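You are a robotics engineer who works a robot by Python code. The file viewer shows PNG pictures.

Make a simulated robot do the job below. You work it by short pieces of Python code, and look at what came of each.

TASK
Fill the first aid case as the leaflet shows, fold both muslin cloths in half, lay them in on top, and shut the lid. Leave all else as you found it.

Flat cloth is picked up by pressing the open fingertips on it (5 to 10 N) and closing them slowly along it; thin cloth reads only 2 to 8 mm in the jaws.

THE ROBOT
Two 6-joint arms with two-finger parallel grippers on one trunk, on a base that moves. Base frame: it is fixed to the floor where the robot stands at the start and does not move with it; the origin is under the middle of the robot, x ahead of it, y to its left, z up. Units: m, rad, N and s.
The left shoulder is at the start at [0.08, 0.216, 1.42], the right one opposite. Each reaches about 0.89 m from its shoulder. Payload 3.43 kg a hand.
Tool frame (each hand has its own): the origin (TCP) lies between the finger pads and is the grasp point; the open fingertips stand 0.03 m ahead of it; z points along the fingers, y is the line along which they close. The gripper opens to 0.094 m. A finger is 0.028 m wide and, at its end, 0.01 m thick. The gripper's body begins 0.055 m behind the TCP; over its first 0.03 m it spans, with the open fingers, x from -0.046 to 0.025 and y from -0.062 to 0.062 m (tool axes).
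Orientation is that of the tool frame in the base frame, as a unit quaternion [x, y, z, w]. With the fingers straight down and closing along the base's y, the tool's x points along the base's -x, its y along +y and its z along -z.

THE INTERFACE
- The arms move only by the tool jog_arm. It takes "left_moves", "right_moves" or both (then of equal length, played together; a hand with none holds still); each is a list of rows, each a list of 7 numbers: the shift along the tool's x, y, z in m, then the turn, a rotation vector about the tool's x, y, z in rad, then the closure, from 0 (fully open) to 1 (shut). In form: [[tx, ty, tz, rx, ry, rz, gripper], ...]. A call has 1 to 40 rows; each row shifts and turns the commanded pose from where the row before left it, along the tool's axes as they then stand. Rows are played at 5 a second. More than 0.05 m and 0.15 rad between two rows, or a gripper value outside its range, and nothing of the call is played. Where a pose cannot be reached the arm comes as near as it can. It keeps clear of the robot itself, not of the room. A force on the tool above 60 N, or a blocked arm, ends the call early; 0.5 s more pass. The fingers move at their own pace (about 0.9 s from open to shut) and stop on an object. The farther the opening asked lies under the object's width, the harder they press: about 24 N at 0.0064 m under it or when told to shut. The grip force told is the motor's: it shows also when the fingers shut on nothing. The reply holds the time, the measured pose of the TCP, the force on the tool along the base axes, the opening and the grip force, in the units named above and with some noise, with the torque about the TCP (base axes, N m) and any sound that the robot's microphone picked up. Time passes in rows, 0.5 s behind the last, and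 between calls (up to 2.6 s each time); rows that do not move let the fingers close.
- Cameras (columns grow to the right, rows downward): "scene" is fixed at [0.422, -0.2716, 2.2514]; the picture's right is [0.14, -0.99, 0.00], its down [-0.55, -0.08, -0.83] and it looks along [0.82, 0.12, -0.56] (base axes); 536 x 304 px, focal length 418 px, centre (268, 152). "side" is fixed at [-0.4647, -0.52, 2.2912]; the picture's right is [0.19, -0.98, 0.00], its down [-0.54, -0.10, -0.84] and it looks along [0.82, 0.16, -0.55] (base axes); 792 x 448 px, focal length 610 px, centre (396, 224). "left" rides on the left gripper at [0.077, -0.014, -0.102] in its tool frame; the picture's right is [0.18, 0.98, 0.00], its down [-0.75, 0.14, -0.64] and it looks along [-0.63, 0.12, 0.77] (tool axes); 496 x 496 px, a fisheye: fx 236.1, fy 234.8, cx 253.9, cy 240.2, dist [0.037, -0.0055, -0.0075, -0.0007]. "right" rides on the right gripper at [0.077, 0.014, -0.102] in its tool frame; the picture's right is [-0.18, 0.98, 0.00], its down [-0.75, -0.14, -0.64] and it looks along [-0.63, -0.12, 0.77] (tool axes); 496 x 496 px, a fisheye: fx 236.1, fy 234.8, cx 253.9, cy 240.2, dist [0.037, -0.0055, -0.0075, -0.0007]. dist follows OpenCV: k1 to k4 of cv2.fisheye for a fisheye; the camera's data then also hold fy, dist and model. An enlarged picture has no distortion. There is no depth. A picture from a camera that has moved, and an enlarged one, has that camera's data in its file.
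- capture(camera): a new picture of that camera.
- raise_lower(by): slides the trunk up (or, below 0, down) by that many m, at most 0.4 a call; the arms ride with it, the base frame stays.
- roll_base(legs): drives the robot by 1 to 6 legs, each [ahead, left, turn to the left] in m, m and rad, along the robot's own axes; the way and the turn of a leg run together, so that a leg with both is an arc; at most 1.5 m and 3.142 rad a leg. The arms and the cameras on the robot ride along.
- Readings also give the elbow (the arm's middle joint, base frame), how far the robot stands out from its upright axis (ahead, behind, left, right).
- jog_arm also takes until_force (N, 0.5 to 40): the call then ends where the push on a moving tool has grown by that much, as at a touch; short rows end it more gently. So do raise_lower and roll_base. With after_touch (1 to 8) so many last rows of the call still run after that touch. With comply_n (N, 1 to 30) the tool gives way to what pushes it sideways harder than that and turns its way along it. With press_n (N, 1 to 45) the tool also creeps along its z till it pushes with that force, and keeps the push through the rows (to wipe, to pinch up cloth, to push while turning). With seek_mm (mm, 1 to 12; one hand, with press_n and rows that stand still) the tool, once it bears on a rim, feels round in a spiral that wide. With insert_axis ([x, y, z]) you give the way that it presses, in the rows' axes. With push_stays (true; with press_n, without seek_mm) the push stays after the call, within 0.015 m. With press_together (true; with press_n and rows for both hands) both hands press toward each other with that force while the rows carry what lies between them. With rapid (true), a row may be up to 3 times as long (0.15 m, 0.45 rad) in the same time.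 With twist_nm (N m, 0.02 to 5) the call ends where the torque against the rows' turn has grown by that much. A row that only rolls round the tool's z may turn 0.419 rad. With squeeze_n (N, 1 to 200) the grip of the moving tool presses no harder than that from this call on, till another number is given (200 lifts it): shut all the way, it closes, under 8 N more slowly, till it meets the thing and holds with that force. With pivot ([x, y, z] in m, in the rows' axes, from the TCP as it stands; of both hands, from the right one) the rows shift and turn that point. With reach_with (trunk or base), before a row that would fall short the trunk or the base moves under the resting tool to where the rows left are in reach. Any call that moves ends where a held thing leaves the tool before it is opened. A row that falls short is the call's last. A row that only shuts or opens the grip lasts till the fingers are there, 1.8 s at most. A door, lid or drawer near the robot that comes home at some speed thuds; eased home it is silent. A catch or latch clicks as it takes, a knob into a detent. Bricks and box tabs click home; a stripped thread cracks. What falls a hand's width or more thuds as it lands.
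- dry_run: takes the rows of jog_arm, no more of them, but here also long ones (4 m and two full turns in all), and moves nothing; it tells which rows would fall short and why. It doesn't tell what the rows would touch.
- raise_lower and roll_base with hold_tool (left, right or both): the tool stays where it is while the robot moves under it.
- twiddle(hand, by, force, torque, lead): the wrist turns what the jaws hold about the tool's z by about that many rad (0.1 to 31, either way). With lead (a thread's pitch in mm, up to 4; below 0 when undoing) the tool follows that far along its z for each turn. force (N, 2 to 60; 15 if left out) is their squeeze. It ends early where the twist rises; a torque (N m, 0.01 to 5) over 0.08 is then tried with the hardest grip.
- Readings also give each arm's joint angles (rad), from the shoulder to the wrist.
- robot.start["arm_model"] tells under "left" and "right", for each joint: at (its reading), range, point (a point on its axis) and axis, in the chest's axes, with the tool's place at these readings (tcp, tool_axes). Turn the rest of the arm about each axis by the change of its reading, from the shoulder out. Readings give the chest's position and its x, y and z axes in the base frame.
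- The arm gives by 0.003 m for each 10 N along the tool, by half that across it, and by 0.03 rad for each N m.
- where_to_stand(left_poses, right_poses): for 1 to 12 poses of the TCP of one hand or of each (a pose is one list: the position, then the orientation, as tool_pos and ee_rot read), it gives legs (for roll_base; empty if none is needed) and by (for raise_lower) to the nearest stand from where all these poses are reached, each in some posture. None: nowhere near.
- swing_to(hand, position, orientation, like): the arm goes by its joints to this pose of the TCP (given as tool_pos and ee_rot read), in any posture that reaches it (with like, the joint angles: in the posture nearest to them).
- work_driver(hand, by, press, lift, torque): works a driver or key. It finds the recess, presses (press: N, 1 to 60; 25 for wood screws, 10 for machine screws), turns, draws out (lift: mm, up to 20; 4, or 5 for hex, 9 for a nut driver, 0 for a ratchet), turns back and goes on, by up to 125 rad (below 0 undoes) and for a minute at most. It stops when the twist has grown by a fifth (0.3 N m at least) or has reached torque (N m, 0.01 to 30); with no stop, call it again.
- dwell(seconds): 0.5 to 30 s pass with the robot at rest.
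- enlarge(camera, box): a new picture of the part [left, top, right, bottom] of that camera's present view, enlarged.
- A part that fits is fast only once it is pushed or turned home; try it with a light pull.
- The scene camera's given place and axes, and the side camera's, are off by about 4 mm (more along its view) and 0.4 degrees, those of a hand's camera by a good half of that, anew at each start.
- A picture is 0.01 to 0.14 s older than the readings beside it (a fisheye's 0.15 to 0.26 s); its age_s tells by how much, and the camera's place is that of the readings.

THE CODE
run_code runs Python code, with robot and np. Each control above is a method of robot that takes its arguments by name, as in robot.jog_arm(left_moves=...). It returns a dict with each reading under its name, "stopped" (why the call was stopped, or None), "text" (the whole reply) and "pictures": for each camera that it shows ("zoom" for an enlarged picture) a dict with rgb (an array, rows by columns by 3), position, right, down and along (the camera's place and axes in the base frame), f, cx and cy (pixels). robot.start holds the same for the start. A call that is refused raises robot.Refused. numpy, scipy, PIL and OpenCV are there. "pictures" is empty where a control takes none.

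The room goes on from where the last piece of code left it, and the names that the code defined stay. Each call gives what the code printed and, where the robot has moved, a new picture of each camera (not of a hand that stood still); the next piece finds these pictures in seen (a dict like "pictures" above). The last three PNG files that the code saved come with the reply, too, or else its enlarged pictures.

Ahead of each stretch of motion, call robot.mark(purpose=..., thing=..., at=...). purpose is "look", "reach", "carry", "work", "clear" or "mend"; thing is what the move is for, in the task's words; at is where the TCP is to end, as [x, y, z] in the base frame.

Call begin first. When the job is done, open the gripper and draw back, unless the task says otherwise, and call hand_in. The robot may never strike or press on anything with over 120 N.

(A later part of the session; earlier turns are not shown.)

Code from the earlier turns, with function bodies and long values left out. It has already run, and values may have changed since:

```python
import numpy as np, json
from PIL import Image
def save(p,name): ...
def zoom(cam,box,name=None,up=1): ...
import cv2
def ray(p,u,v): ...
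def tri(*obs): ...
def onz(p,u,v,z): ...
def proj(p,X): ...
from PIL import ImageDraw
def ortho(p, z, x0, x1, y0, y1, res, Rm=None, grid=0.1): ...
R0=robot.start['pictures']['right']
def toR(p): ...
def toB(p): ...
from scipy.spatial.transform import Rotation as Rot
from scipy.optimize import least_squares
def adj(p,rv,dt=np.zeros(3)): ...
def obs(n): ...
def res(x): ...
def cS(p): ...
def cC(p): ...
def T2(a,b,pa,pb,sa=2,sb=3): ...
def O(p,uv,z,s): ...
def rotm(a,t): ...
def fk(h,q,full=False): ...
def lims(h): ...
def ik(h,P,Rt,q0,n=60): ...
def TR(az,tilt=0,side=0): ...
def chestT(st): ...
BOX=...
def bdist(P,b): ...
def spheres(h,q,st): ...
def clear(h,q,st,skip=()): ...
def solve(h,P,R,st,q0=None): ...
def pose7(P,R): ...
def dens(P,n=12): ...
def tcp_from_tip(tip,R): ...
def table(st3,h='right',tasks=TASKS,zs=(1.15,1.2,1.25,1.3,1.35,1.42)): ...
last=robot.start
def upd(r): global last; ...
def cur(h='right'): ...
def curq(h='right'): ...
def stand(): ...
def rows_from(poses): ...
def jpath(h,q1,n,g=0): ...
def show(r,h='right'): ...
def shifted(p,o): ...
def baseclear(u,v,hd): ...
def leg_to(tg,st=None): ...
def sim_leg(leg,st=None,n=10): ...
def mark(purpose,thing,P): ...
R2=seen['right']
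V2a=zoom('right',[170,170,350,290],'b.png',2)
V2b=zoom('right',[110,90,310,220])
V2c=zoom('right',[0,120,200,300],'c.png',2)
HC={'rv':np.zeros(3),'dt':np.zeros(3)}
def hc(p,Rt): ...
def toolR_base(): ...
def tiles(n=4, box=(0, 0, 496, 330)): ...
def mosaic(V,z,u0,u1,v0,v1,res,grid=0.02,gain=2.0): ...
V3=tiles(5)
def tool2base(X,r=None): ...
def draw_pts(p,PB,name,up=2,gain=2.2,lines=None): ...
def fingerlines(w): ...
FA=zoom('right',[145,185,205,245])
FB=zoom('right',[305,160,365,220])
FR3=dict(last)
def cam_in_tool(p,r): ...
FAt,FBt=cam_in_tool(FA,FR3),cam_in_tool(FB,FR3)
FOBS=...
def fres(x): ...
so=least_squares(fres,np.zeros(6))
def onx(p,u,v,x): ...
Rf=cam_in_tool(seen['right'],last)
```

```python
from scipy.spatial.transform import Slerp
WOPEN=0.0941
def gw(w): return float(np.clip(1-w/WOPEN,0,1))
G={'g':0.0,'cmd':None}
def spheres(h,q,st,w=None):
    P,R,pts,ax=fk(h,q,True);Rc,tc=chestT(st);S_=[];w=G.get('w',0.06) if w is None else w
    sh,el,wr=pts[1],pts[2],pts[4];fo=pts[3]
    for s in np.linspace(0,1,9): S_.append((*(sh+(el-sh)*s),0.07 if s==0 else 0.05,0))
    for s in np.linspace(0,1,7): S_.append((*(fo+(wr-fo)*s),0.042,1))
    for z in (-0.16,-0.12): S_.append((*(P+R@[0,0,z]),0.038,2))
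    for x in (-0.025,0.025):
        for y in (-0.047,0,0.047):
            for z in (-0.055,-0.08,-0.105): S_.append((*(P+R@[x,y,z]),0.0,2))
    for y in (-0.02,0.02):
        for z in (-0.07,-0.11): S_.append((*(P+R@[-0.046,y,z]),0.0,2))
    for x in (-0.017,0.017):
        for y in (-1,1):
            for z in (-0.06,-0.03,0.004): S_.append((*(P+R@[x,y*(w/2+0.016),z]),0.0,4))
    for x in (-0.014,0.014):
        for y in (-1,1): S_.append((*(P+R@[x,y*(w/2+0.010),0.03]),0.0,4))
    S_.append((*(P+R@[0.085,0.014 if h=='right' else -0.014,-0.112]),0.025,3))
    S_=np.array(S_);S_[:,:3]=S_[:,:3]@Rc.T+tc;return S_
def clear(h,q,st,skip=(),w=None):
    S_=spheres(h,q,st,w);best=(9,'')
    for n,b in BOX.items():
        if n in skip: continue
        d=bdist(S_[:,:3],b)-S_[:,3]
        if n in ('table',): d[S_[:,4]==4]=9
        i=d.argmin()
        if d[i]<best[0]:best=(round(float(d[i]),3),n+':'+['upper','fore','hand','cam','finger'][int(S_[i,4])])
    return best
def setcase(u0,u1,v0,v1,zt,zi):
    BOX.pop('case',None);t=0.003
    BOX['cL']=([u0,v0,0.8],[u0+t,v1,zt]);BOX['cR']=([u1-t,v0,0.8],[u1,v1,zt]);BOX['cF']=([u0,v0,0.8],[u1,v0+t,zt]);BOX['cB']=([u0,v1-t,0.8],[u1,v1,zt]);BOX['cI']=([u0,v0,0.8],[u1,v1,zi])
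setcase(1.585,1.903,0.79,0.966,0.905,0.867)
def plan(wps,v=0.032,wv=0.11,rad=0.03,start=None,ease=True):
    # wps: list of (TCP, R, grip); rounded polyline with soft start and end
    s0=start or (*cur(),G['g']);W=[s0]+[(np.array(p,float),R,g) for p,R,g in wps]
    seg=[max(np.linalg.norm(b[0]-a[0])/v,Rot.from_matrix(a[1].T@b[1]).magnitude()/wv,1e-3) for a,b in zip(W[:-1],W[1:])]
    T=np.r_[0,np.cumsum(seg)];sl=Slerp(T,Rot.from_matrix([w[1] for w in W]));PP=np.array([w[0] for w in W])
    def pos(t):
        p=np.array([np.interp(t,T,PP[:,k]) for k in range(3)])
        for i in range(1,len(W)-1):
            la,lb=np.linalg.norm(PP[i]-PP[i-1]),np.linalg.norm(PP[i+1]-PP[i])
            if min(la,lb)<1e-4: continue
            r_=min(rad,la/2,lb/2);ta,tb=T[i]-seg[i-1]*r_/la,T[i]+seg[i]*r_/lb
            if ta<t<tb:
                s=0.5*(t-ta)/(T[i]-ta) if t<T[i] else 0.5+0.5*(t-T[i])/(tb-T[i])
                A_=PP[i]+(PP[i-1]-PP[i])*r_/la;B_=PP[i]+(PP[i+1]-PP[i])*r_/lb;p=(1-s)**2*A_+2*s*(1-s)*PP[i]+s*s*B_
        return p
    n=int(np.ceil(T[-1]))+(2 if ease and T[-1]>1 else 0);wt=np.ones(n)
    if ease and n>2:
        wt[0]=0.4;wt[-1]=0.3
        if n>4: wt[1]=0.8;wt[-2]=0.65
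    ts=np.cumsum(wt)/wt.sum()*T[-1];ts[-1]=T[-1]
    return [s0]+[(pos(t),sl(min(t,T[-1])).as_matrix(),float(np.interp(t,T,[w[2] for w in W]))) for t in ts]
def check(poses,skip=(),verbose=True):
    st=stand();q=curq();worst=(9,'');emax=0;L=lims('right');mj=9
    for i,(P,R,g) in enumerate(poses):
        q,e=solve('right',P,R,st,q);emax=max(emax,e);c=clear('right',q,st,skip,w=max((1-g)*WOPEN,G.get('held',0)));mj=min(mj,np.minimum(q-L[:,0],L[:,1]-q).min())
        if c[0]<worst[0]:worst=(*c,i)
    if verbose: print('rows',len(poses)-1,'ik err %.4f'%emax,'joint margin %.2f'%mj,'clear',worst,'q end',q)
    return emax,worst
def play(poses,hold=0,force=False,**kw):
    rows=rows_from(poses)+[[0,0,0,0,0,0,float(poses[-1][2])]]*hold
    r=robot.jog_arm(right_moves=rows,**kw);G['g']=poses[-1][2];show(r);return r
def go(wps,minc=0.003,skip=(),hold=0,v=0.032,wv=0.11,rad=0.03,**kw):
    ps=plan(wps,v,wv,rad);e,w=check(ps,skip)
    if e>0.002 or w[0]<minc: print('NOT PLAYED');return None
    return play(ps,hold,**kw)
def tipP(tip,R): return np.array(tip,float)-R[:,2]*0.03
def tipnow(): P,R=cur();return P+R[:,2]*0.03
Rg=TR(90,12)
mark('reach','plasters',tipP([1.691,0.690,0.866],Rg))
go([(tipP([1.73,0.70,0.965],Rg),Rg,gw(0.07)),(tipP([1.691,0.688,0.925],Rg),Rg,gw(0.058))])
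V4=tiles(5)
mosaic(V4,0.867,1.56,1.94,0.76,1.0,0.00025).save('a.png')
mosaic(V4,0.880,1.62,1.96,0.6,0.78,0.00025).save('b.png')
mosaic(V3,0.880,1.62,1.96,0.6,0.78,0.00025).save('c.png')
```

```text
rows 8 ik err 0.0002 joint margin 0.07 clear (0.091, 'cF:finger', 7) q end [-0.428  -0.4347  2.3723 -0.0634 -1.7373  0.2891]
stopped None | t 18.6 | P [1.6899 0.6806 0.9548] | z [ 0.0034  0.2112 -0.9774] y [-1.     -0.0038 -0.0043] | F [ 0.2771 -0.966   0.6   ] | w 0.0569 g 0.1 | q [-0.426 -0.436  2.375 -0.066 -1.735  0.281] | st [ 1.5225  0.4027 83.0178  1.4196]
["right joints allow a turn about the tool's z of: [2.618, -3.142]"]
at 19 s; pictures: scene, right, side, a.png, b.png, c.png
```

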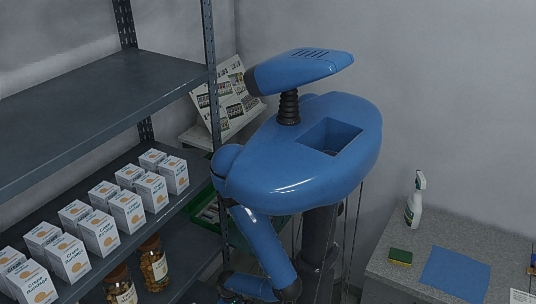

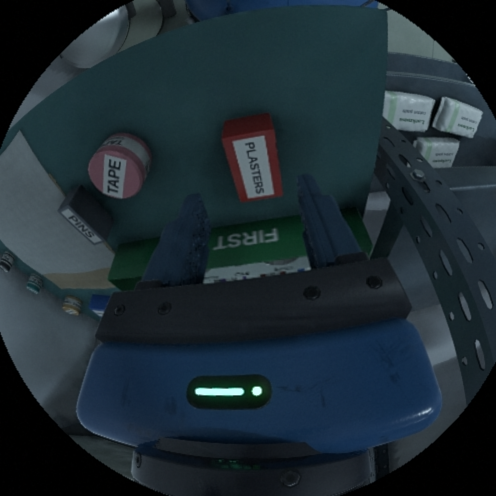

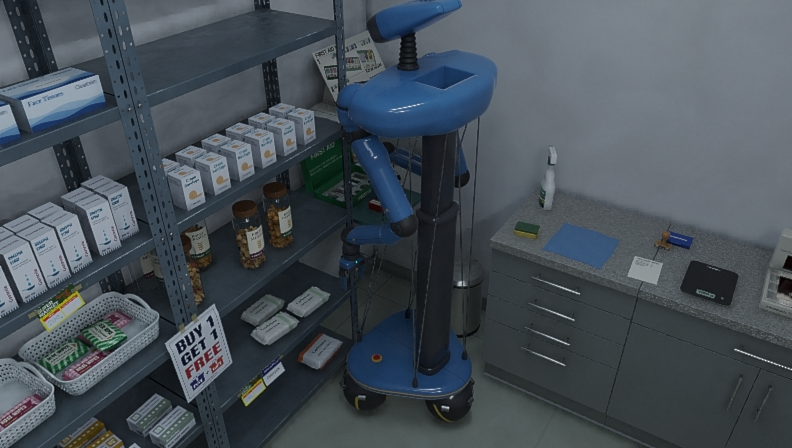

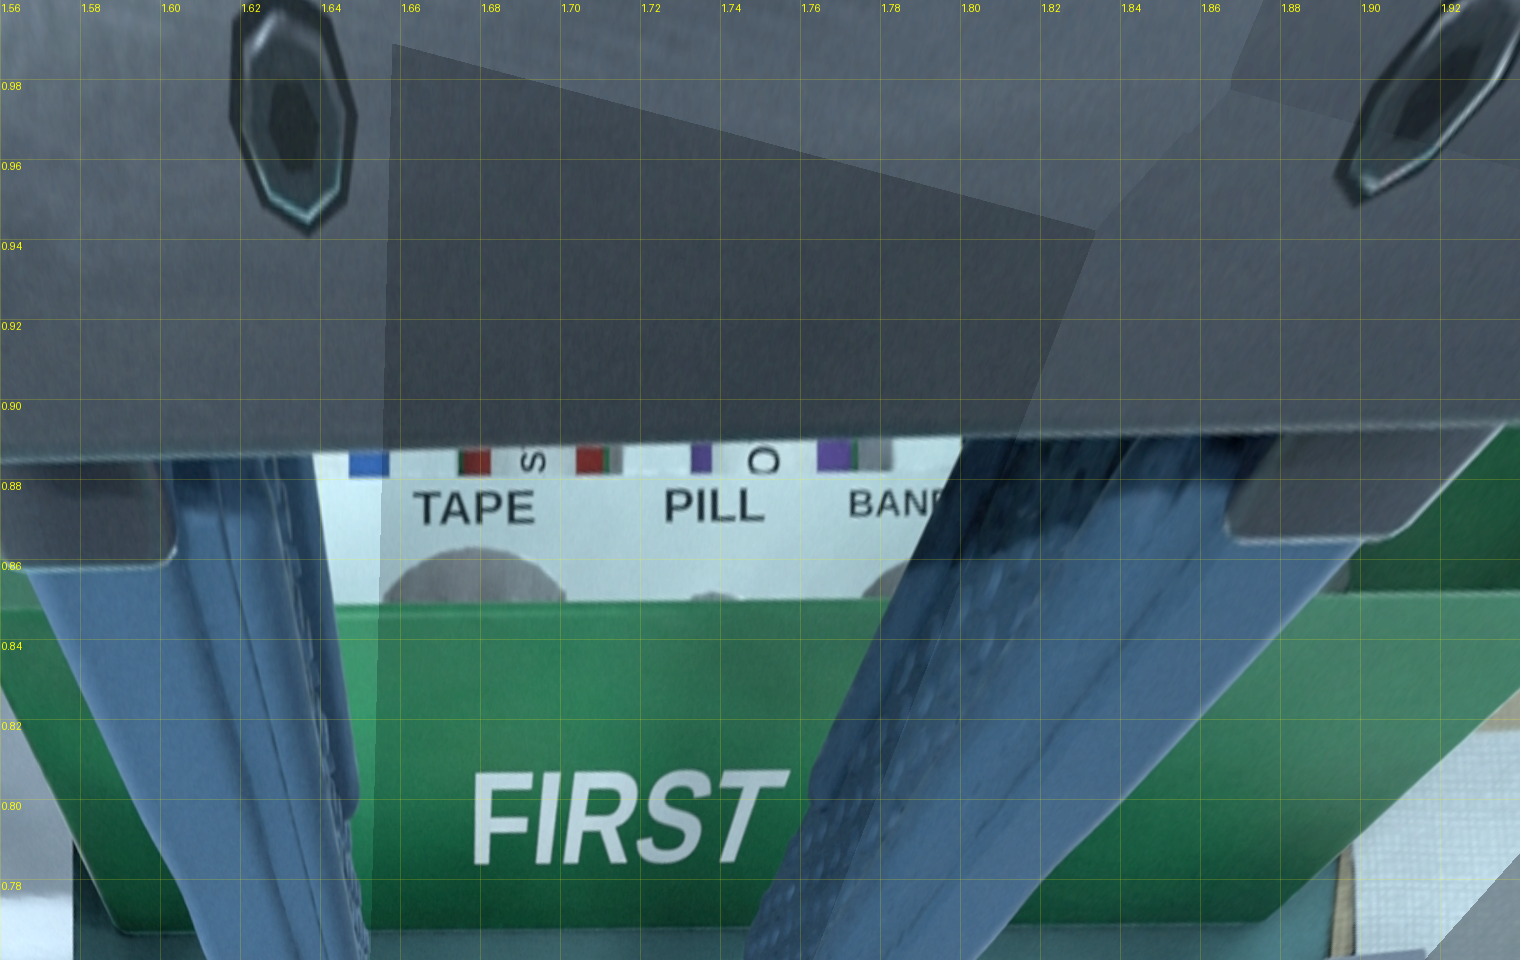

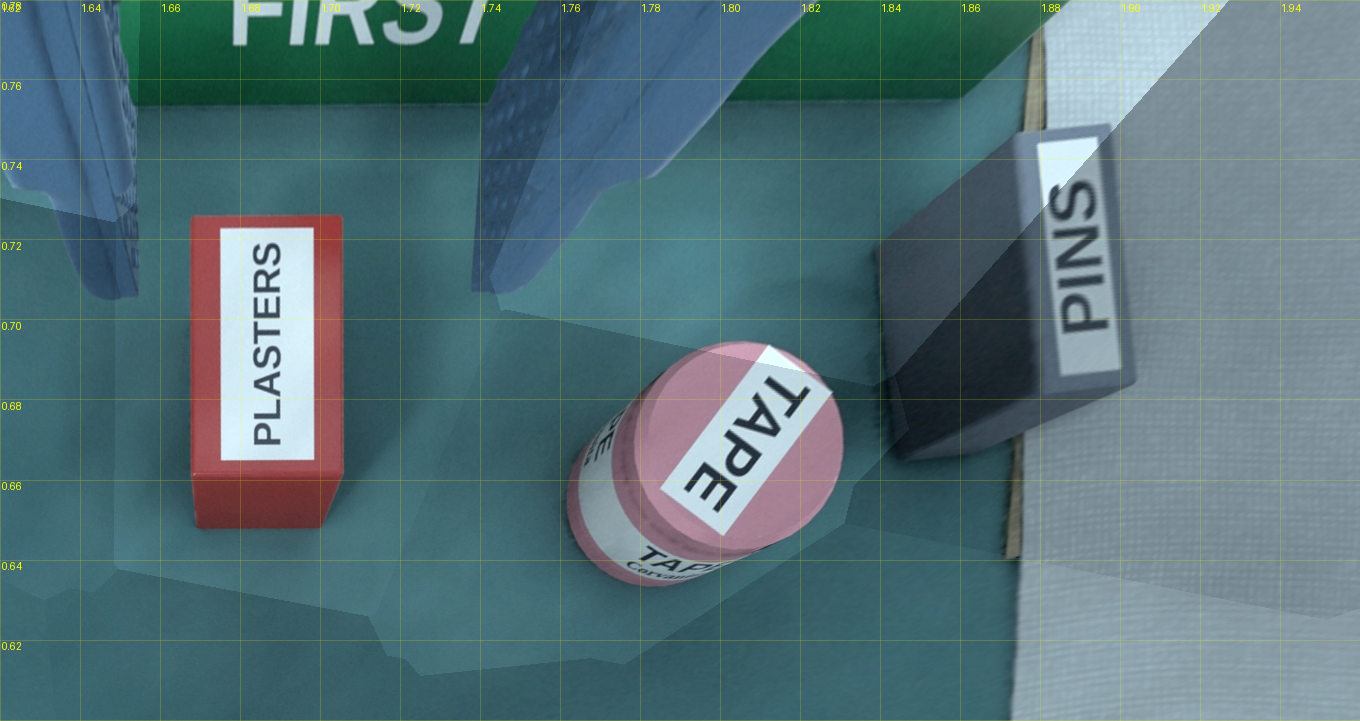

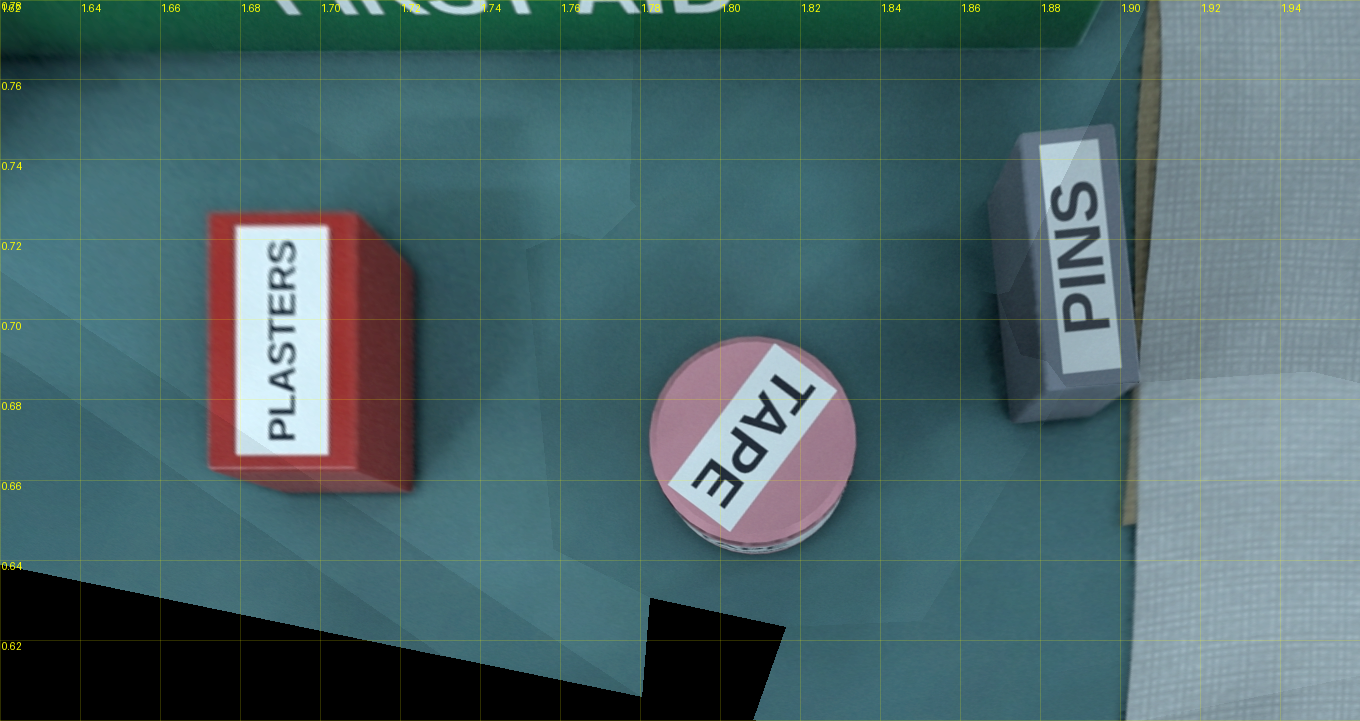

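```python
def patch(V,c,half,res=0.0002):
    hu,hv=half if not np.isscalar(half) else (half,half)
    nu,nv=int(round(hu/res)),int(round(hv/res));U,Vv=np.meshgrid(c[0]+np.arange(-nu,nu+1)*res,c[1]-np.arange(-nv,nv+1)*res)
    P=toB(np.stack([U.ravel(),Vv.ravel(),np.full(U.size,c[2])],1));cs=P[[0,2*nu,-1,-2*nu-1]];best=None
    for t in V['tiles']:
        p=hc(t,V['Rt']);H,W=p['rgb'].shape[:2]
        if ((cs-p['position'])@p['along']).min()<0.01: continue
        uv=proj(p,cs);sc=max(np.abs(uv[:,0]-W/2).max()/(W/2),np.abs(uv[:,1]-H/2).max()/(H/2))
        k=(sc>1,-p['f'] if sc<=1 else sc)
        if best is None or k<best[0]: best=(k,p)
    if best is None: return None
    uv=proj(best[1],P).astype(np.float32)
    return cv2.remap(cv2.cvtColor(best[1]['rgb'],cv2.COLOR_RGB2GRAY).astype(np.float32),uv[:,0].reshape(U.shape),uv[:,1].reshape(U.shape),cv2.INTER_CUBIC,borderMode=cv2.BORDER_REPLICATE)
def match(T,V,c,half,srch=0.008,res=0.0002):
    I=patch(V,c,(half[0]+srch,half[1]+srch),res)
    if I is None: return None,0
    m=cv2.matchTemplate(cv2.GaussianBlur(I,(0,0),1.2),cv2.GaussianBlur(T,(0,0),1.2),cv2.TM_CCOEFF_NORMED);i,j=np.unravel_index(m.argmax(),m.shape)
    if not(0<i<m.shape[0]-1 and 0<j<m.shape[1]-1): return None,0
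    di=0.5*(m[i-1,j]-m[i+1,j])/(m[i-1,j]-2*m[i,j]+m[i+1,j]);dj=0.5*(m[i,j-1]-m[i,j+1])/(m[i,j-1]-2*m[i,j]+m[i,j+1])
    return np.array([c[0]+(j+dj-(m.shape[1]-1)/2)*res,c[1]-(i+di-(m.shape[0]-1)/2)*res,c[2]]),float(m[i,j])
def rawdir(V,X):
    p=hc(V['tiles'][0],V['Rt']);d=toB(X)-p['position'];d=Rot.from_rotvec(V['Rt']@HC['rv']).inv().apply(d);return d/np.linalg.norm(d)
FEAT={};OBS=[];VIEWS={}
def addfeat(n,V,vn,c,half):
    c=np.array(c,float);FEAT[n]={'X':c,'half':half,'T':patch(V,c,half),'live':True};VIEWS[vn]=V;OBS.append((n,vn,rawdir(V,c)))
def observe(V,vn,thr=0.8,verbose=True,only=None):
    VIEWS[vn]=V;out={}
    for n,f in FEAT.items():
        if not f['live'] or (only and n not in only) or any(o[0]==n and o[1]==vn for o in OBS): continue
        X,s=match(f['T'],V,f['X'],f['half'])
        if s>thr:
            OBS.append((n,vn,rawdir(V,X)));out[n]=(X-f['X'])[:2]
            if verbose: print('  ',vn,n,np.round((X-f['X'])[:2]*1000,1),round(s,2))
    return out
mosaic(V3,0.867,1.56,1.94,0.76,1.0,0.00025).save('a.png')
zi,zt=0.867,0.880
for n,c,hf in [('wSALVE',(1.620,0.8722,zi),(0.02,0.006)),('wTAPE',(1.6825,0.8725,zi),(0.017,0.006)),('wBAND',(1.789,0.873,zi),(0.014,0.006)),('wAGE',(1.812,0.873,zi),(0.012,0.006)),('wOINT',(1.861,0.8735,zi),(0.022,0.005)),
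 ('iPLAST',(1.6905,0.6948,zt),(0.009,0.027)),('iTAPE',(1.808,0.670,zt),(0.015,0.016)),('iPINS',(1.890,0.716,zt),(0.008,0.022)),('iGLOV',(1.9535,0.966,zt),(0.010,0.026)),('iSWAB',(1.945,1.060,zt),(0.018,0.008)),
 ('iOINT',(2.0275,1.059,zt),(0.012,0.012)),('iBAND',(2.187,0.960,zt),(0.018,0.010)),('iSALV',(2.212,0.849,zt),(0.009,0.013)),('iPILL',(2.212,0.761,zt),(0.008,0.011))]:
    addfeat(n,V3,'V3',c,hf)
observe(V4,'V4',0.7)
V2={'tiles':[V2a,V2b,V2c],'Rt':None}
Rcam=np.array([R0['right'],R0['down'],R0['along']]).T;Rt0=Rot.from_quat(robot.start['right_ee_rot']).as_matrix();CT=Rt0.T@Rcam
V2['Rt']=np.array([R2['right'],R2['down'],R2['along']]).T@CT.T
observe(V2,'V2',0.7)
print(np.ptp([t['position'] for t in V4['tiles']],axis=0),V4['tiles'][0]['position']-seen['right']['position'])
```

```text
V4 wTAPE [-4.4  0.9] 0.99
   V4 iPLAST [-3.7 -0.9] 0.95
   V4 iTAPE [-1.6 -0.7] 0.98
   V4 iPINS [-0.4 -0. ] 0.98
   V4 iBAND [6.9 6.2] 0.92
   V4 iSALV [7.5 4.2] 0.96
   V4 iPILL [7.3 2.4] 0.94
   V2 wTAPE [-5.4  2.5] 0.94
   V2 wBAND [-2.8  3.5] 0.9
   V2 wAGE [-2.2  3.7] 0.9
   V2 wOINT [-0.9  4.2] 0.85
   V2 iPLAST [-5.1 -1.3] 0.92
   V2 iTAPE [-2.3 -1.1] 0.96
   V2 iPINS [-0.   0.3] 0.94
[0. 0. 0.] [0. 0. 0.]
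at 19 s; pictures: a.png
```

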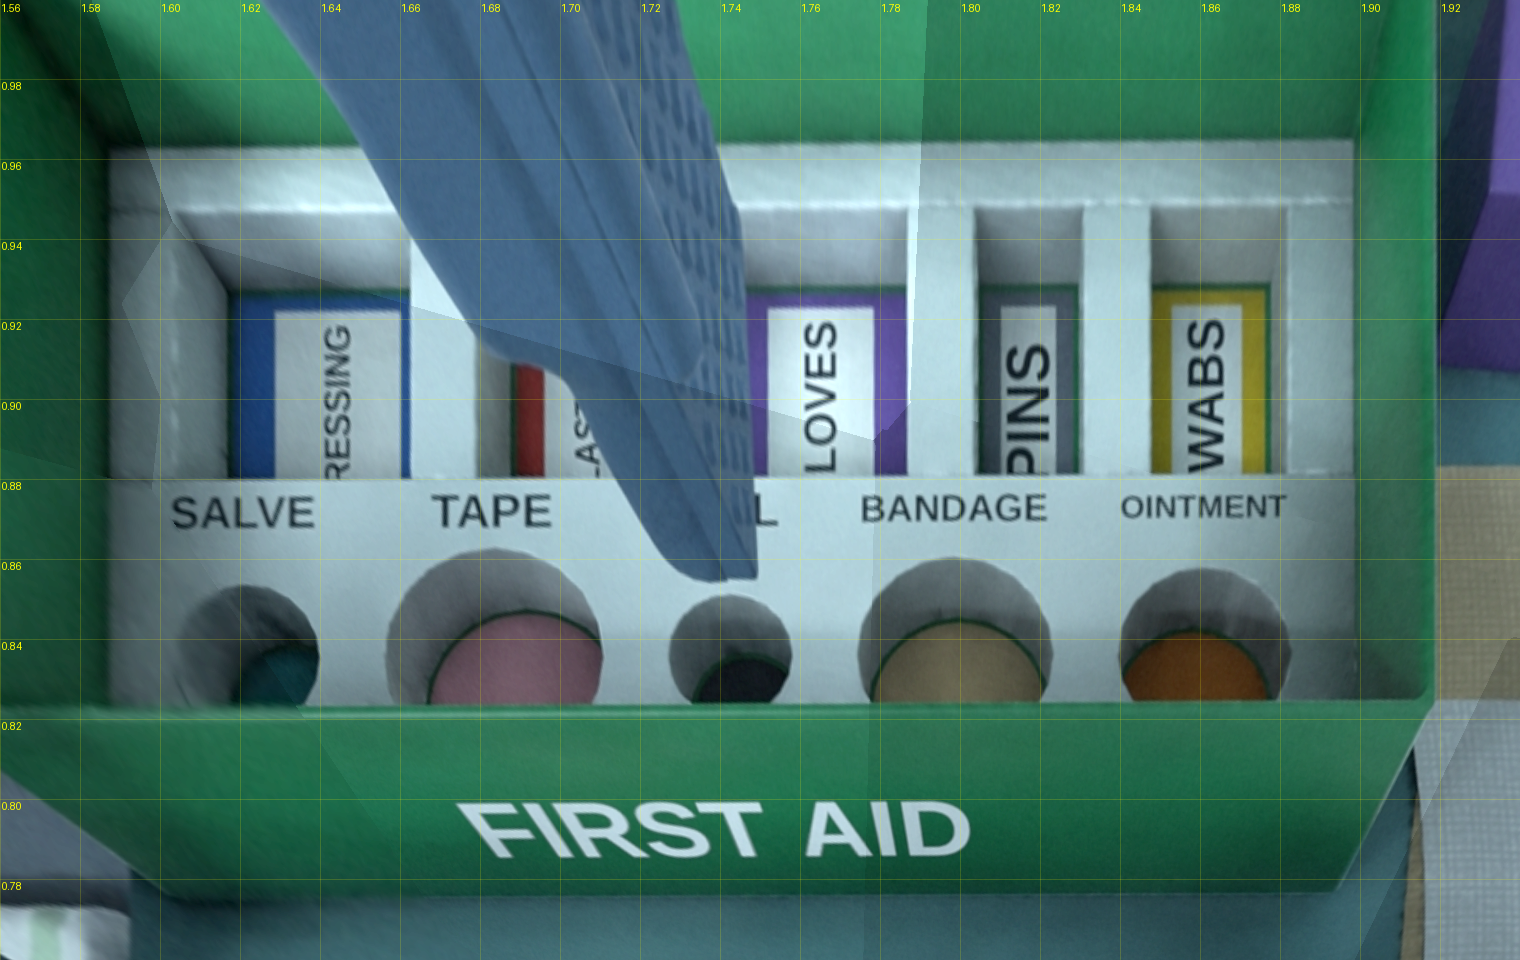

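```python
def zkey(n): return 'ins' if n[0]=='w' else ('flo' if n[0]=='f' else ('box' if n in('iPLAST','iPINS','iGLOV','iSWAB','iDRES') else n))
ZP={}
def ba(verbose=True,sp=0.0007,sr=0.0018):
    fn=sorted({o[0] for o in OBS});vn=sorted({o[1] for o in OBS});zk=sorted({zkey(n) for n in fn})
    z0=[np.mean([FEAT[n]['X'][2] for n in fn if zkey(n)==k]) for k in zk]
    x0=np.r_[HC['rv'],HC['dt'],z0,np.ravel([FEAT[n]['X'][:2] for n in fn]),np.zeros(6*len(vn))];a=6+len(zk);b=a+2*len(fn)
    fi=np.array([fn.index(o[0]) for o in OBS]);vi=np.array([vn.index(o[1]) for o in OBS]);zi_=np.array([zk.index(zkey(n)) for n in fn]);D=np.array([o[2] for o in OBS])
    Rts=np.array([VIEWS[v]['Rt'] for v in vn]);C0=np.array([VIEWS[v]['tiles'][0]['position'] for v in vn])
    def f(x):
        X=toB(np.c_[x[a:b].reshape(-1,2),x[6:a][zi_]]);E=x[b:].reshape(-1,6)
        C=C0+Rts@x[3:6]+E[:,3:];rv=Rts@x[:3]+E[:,:3];d=Rot.from_rotvec(rv[vi]).apply(D);w=X[fi]-C[vi]
        r=np.cross(d,w/np.linalg.norm(w,axis=1)[:,None]).ravel()/0.0008
        pri=[(x[6+i]-(ZP[k][0] if k in ZP else (0.884 if k[0] in 'ib' and k!='ins' else z0[i])))/(ZP[k][1] if k in ZP else 0.01) for i,k in enumerate(zk)]
        return np.r_[r,fres(x[:6]),E[:,:3].ravel()/sr,E[:,3:].ravel()/sp,pri]
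    so=least_squares(f,x0,loss='soft_l1',f_scale=2);x=so.x;HC['rv'],HC['dt']=x[:3].copy(),x[3:6].copy()
    for i,n in enumerate(fn): FEAT[n]['X']=np.r_[x[a+2*i:a+2*i+2],x[6+zi_[i]]]
    VE={v:x[b+6*i:b+6*i+6] for i,v in enumerate(vn)}
    if verbose:
        print('HC',x[:6],'z',dict(zip(zk,np.round(x[6:a],4).tolist())),'rms',np.sqrt(np.mean(so.fun[:3*len(OBS)]**2)).round(2))
        for v in vn[-4:]: print(' ',v,np.round(VE[v][:3]*1000,1),np.round(toR(VE[v][3:])*1000,1))
    return VE
VE=ba()
for n,f in FEAT.items(): f['T']=patch(V3,(lambda p,d:toR(p+d*(f['X'][2]-p[2])/d[2]))(hc(V3['tiles'][0],V3['Rt'])['position'],Rot.from_rotvec(V3['Rt']@HC['rv']).apply([o[2] for o in OBS if o[0]==n and o[1]=='V3'][0])),f['half']);print(n,f['X'])
zi=FEAT['wTAPE']['X'][2];zb=FEAT['iPLAST']['X'][2]
mosaic(V3,zi,1.56,1.94,0.76,1.0,0.00025).save('a.png')
mosaic(V4,zb,1.62,1.78,0.63,0.75,0.000125,grid=0.01).save('b.png')
```

```text
HC [-0.0051  0.0015  0.0001 -0.002   0.0009  0.002 ] z {'box': 0.8766, 'iBAND': 0.8771, 'iOINT': 0.884, 'iPILL': 0.8772, 'iSALV': 0.8772, 'iTAPE': 0.8769, 'ins': 0.8631} rms 0.22
  V2 [-1.3  1.6 -0.6] [ 1.2  0.9 -0.7]
  V3 [ 1. -0.  1.] [-0.1 -0.8  2.5]
  V4 [ 0.5  0.2 -0.2] [-0.8 -0.  -0.4]
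wSALVE [1.6125 0.8789 0.8631]
wTAPE [1.6771 0.879  0.8631]
wBAND [1.7871 0.8794 0.8631]
wAGE [1.8108 0.8794 0.8631]
wOINT [1.8611 0.8798 0.8631]
iPLAST [1.686  0.6959 0.8766]
iTAPE [1.8073 0.6705 0.8769]
iPINS [1.8914 0.7179 0.8766]
iGLOV [1.9555 0.974  0.8766]
iSWAB [1.9465 1.0702 0.8766]
iOINT [2.0234 1.0537 0.884 ]
iBAND [2.1919 0.966  0.8771]
iSALV [2.2174 0.8531 0.8772]
iPILL [2.2178 0.7636 0.8772]
at 19 s; pictures: a.png, b.png
```

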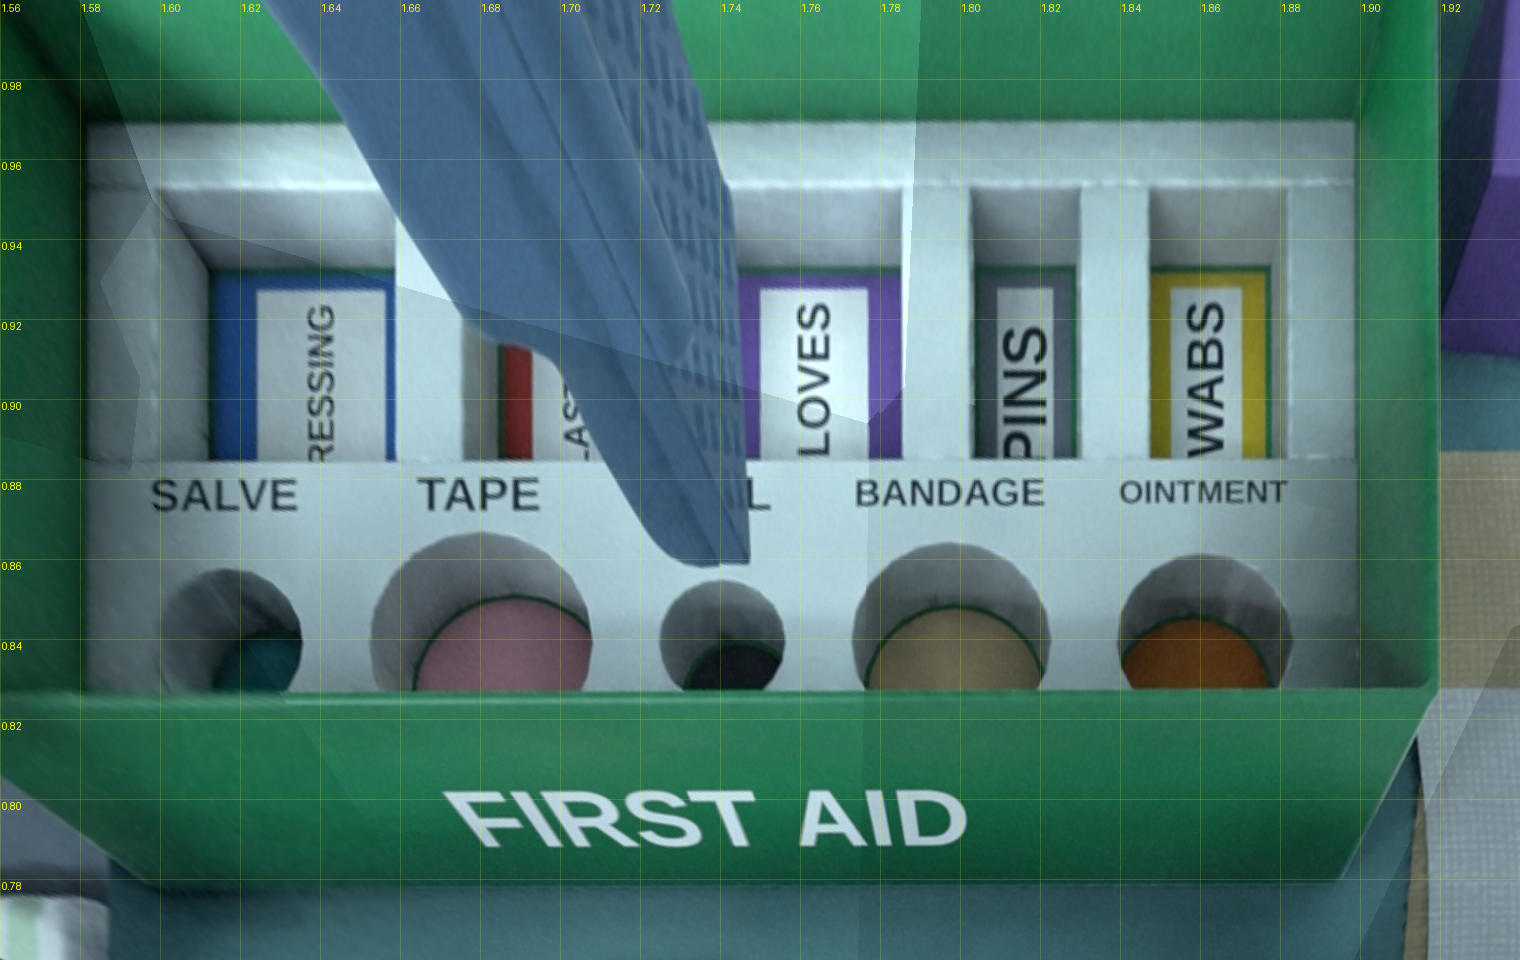

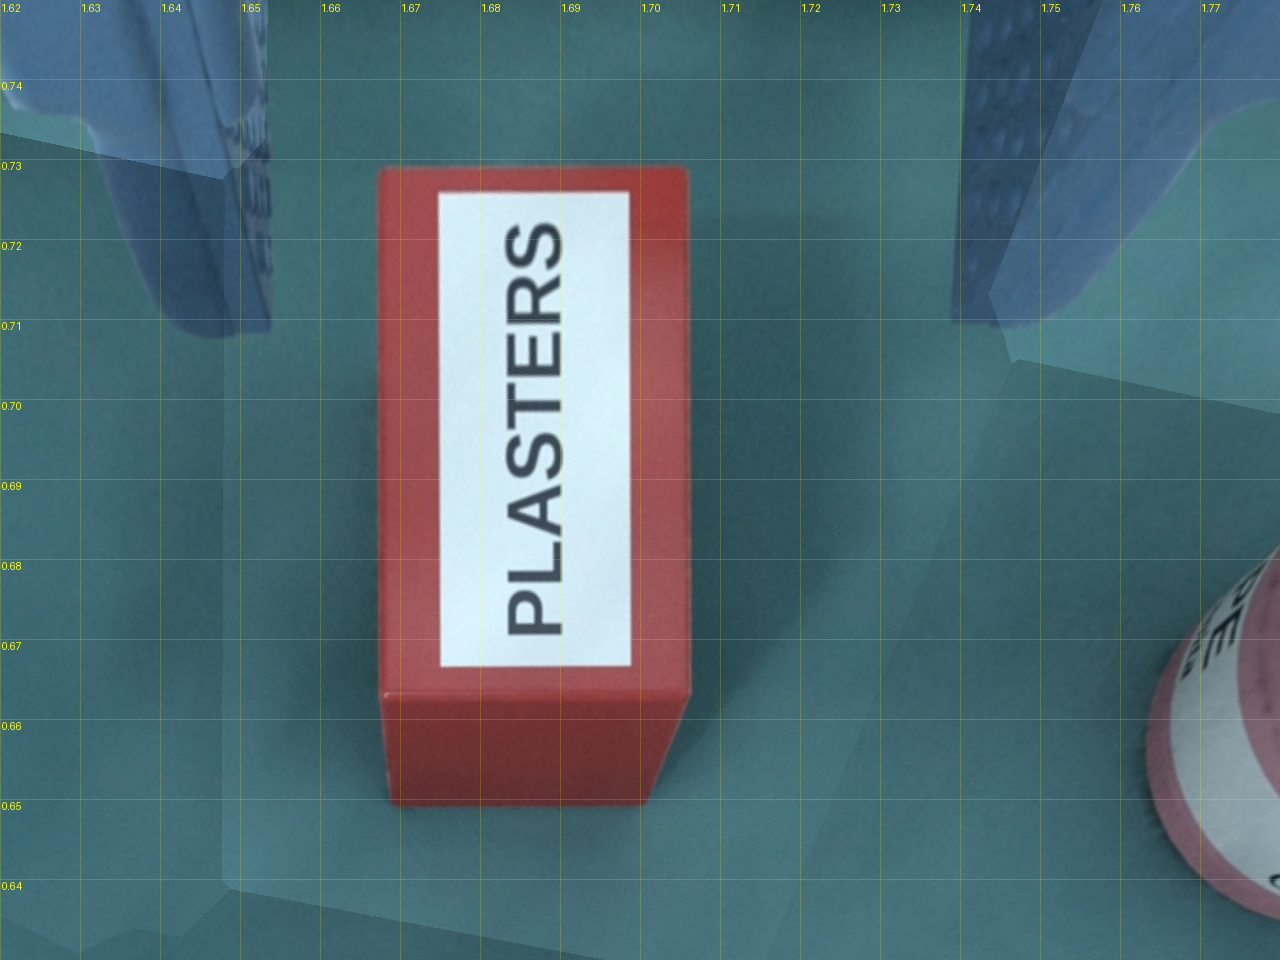

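```python
def corrected(V,E):
    return {'tiles':[adj(t,E[:3],E[3:]) for t in V['tiles']],'Rt':V['Rt']}
V3c=corrected(V3,VE['V3'])
mosaic(V3c,zi,1.57,1.75,0.80,0.98,0.000166,grid=0.01).save('a.png')
mosaic(V3c,zi,1.73,1.91,0.80,0.98,0.000166,grid=0.01).save('b.png')
mosaic(corrected(V2,VE['V2']),zi,1.57,1.91,0.82,0.98,0.00025,grid=0.01,gain=3).save('c.png')
```

```text
at 19 s; pictures: a.png, b.png, c.png
```

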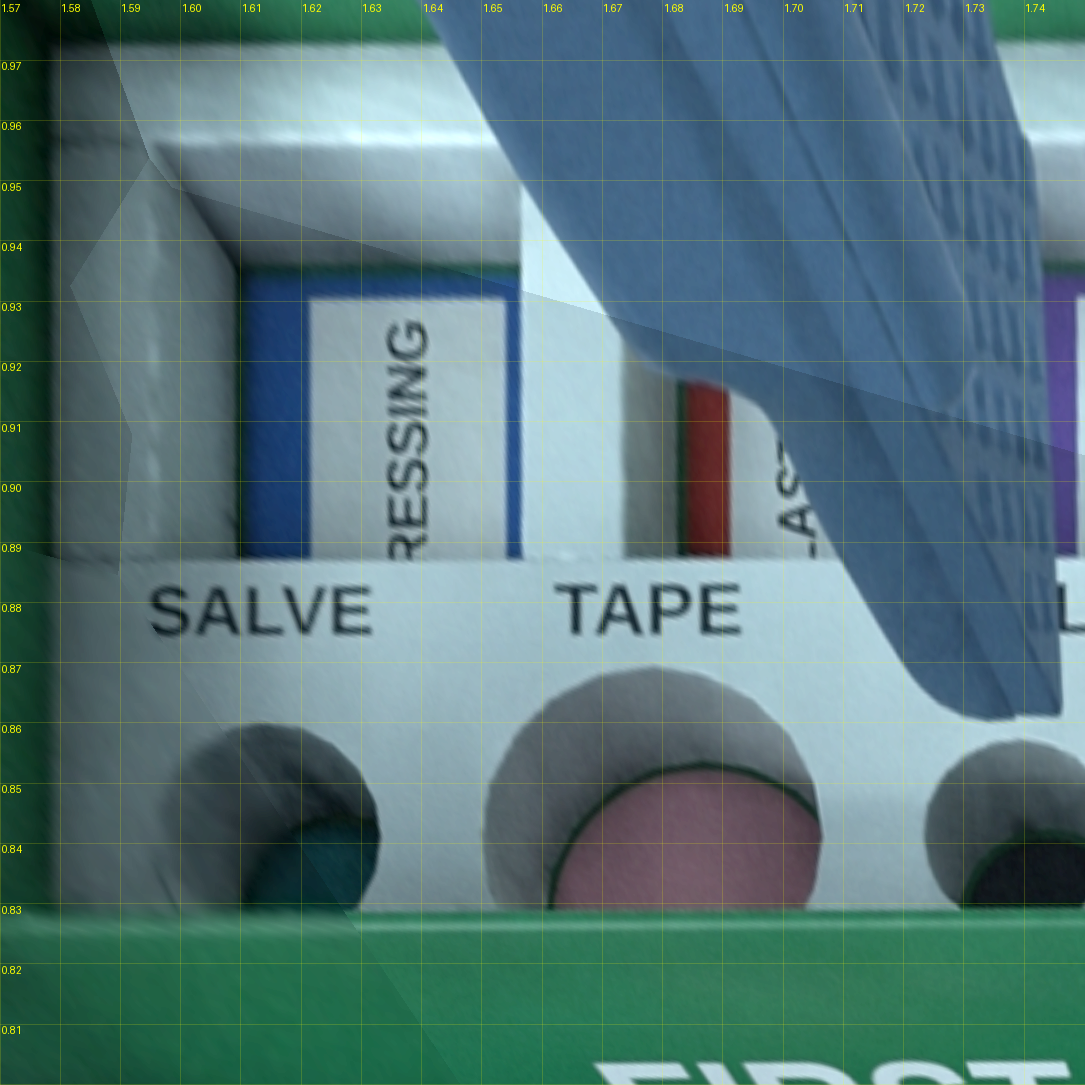

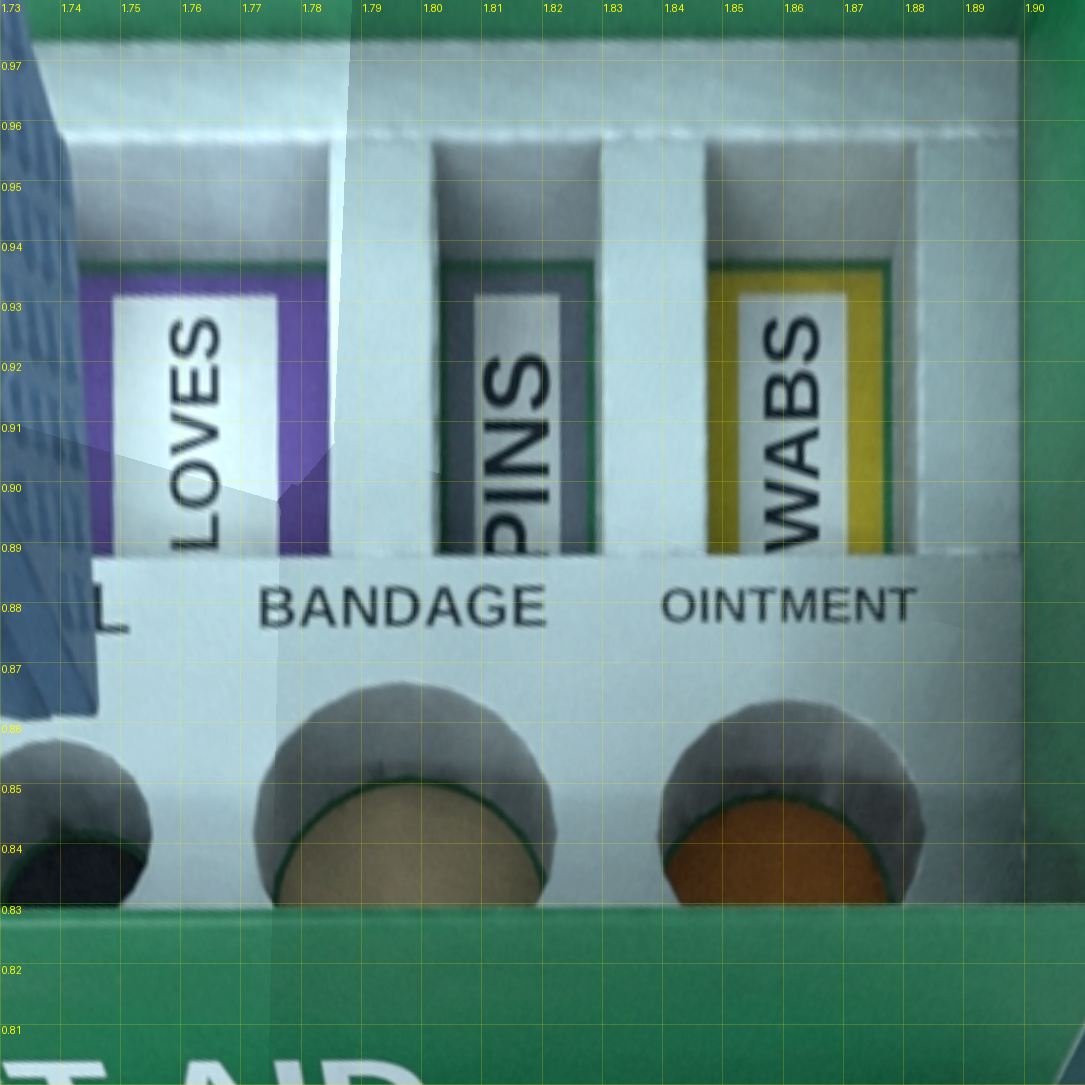

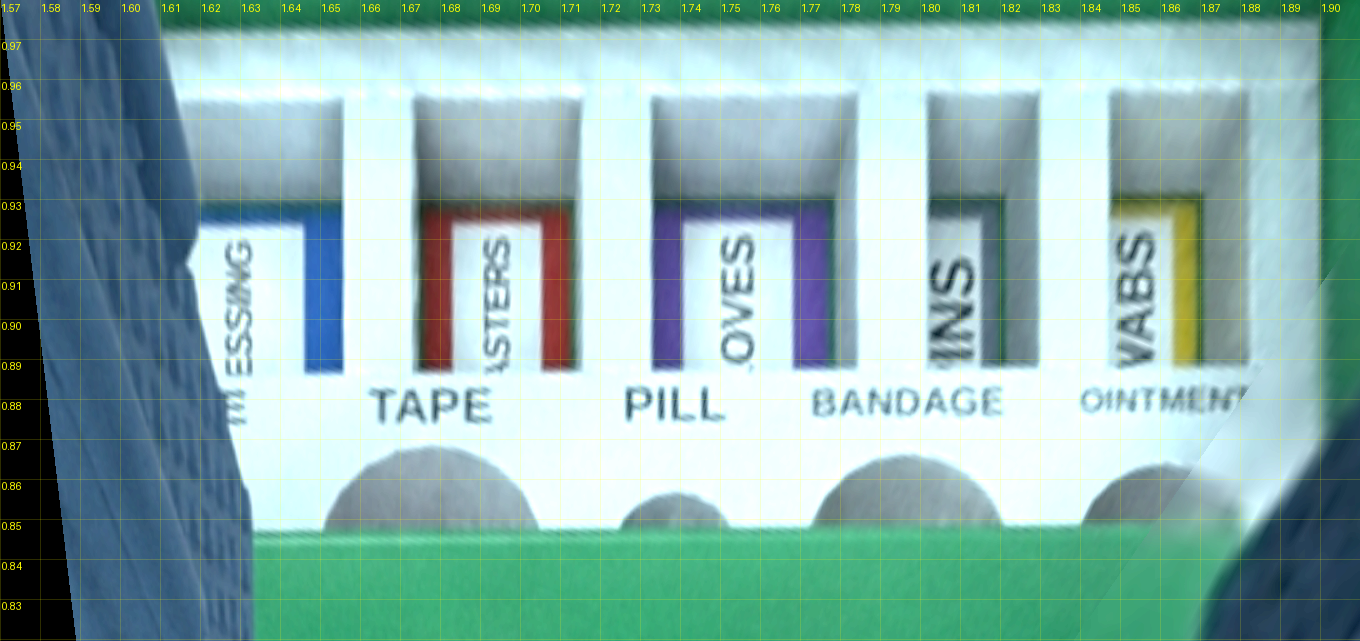

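```python
POCK={'dress':(1.6261,0.9218),'plast':(1.6945,0.9219),'gloves':(1.7588,0.922),'pins':(1.8159,0.9222),'swabs':(1.8648,0.9223),'salve':(1.6147,0.8412),'tape':(1.6783,0.8413),'pill':(1.7393,0.8414),'band':(1.7972,0.8416),'oint':(1.8613,0.8417)}
addfeat('wPILL',corrected(V4,VE['V4']),'tmp',(1.739,0.879,zi),(0.014,0.006));OBS.pop();VIEWS.pop('tmp')
WREF={n:f['X'].copy() for n,f in FEAT.items() if n[0]=='w'}
observe(V4,'V4');observe(V2,'V2')
setcase(1.5755,1.902,0.7945,0.976,0.901,0.863)
BOX['table']=([1.567,0.572,0.82],[2.26,1.12,0.843]);BOX['wallu']=([2.255,-2,0],[2.5,1.3,2.5]);BOX['wallv']=([-1,1.118,0],[2.5,1.3,2.5]);BOX['rack']=([-1,0.712,0],[1.548,1.11,2.1])
BOX['ledge']=([1.733,0.915,1.183],[2.25,1.12,1.21])
BOX['lid1']=([1.5755,0.976,0.9],[1.902,1.04,0.96]);BOX['lid2']=([1.5755,0.985,0.96],[1.902,1.05,1.02]);BOX['lid3']=([1.5755,0.995,1.02],[1.902,1.06,1.085])
Rg=TR(90.2,12);mark('reach','plasters',tipP([1.6868,0.696,0.863],Rg))
ps=plan([(tipP([1.6868,0.6945,0.895],Rg),Rg,gw(0.056)),(tipP([1.6868,0.696,0.863],Rg),Rg,gw(0.056))],v=0.02);check(ps)
ps+=[(ps[-1][0],ps[-1][1],gw(0.030))]
r=play(ps,hold=1);print(tipnow())
V5=tiles(3,(150,90,390,330));observe(V5,'V5',only=['iPLAST','iTAPE'])
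mosaic(V5,zb,1.62,1.78,0.63,0.75,0.000125,grid=0.01).save('b.png')
```

```text
V4 wPILL [0.9 0.6] 0.99
   V2 wPILL [-0.7  1.9] 0.98
rows 6 ik err 0.0002 joint margin 0.19 clear (0.085, 'cF:finger', 4) q end [-0.4217 -0.4338  2.1752 -0.0607 -1.5411  0.292 ]
stopped None | t 21.5 | P [1.6862 0.6898 0.8924] | z [-0.0019  0.2058 -0.9786] y [-1.      0.0027  0.0025] | F [-1.0022  0.3543  1.    ] | w 0.0365 g 22.9 | q [-0.422 -0.433  2.176 -0.059 -1.543  0.298] | st [ 1.5225  0.4027 83.0178  1.4196]
["right joints allow a turn about the tool's z of: [2.618, -3.316]"]
[1.6862 0.696  0.863 ]
at 22 s; pictures: scene, right, side, b.png
```

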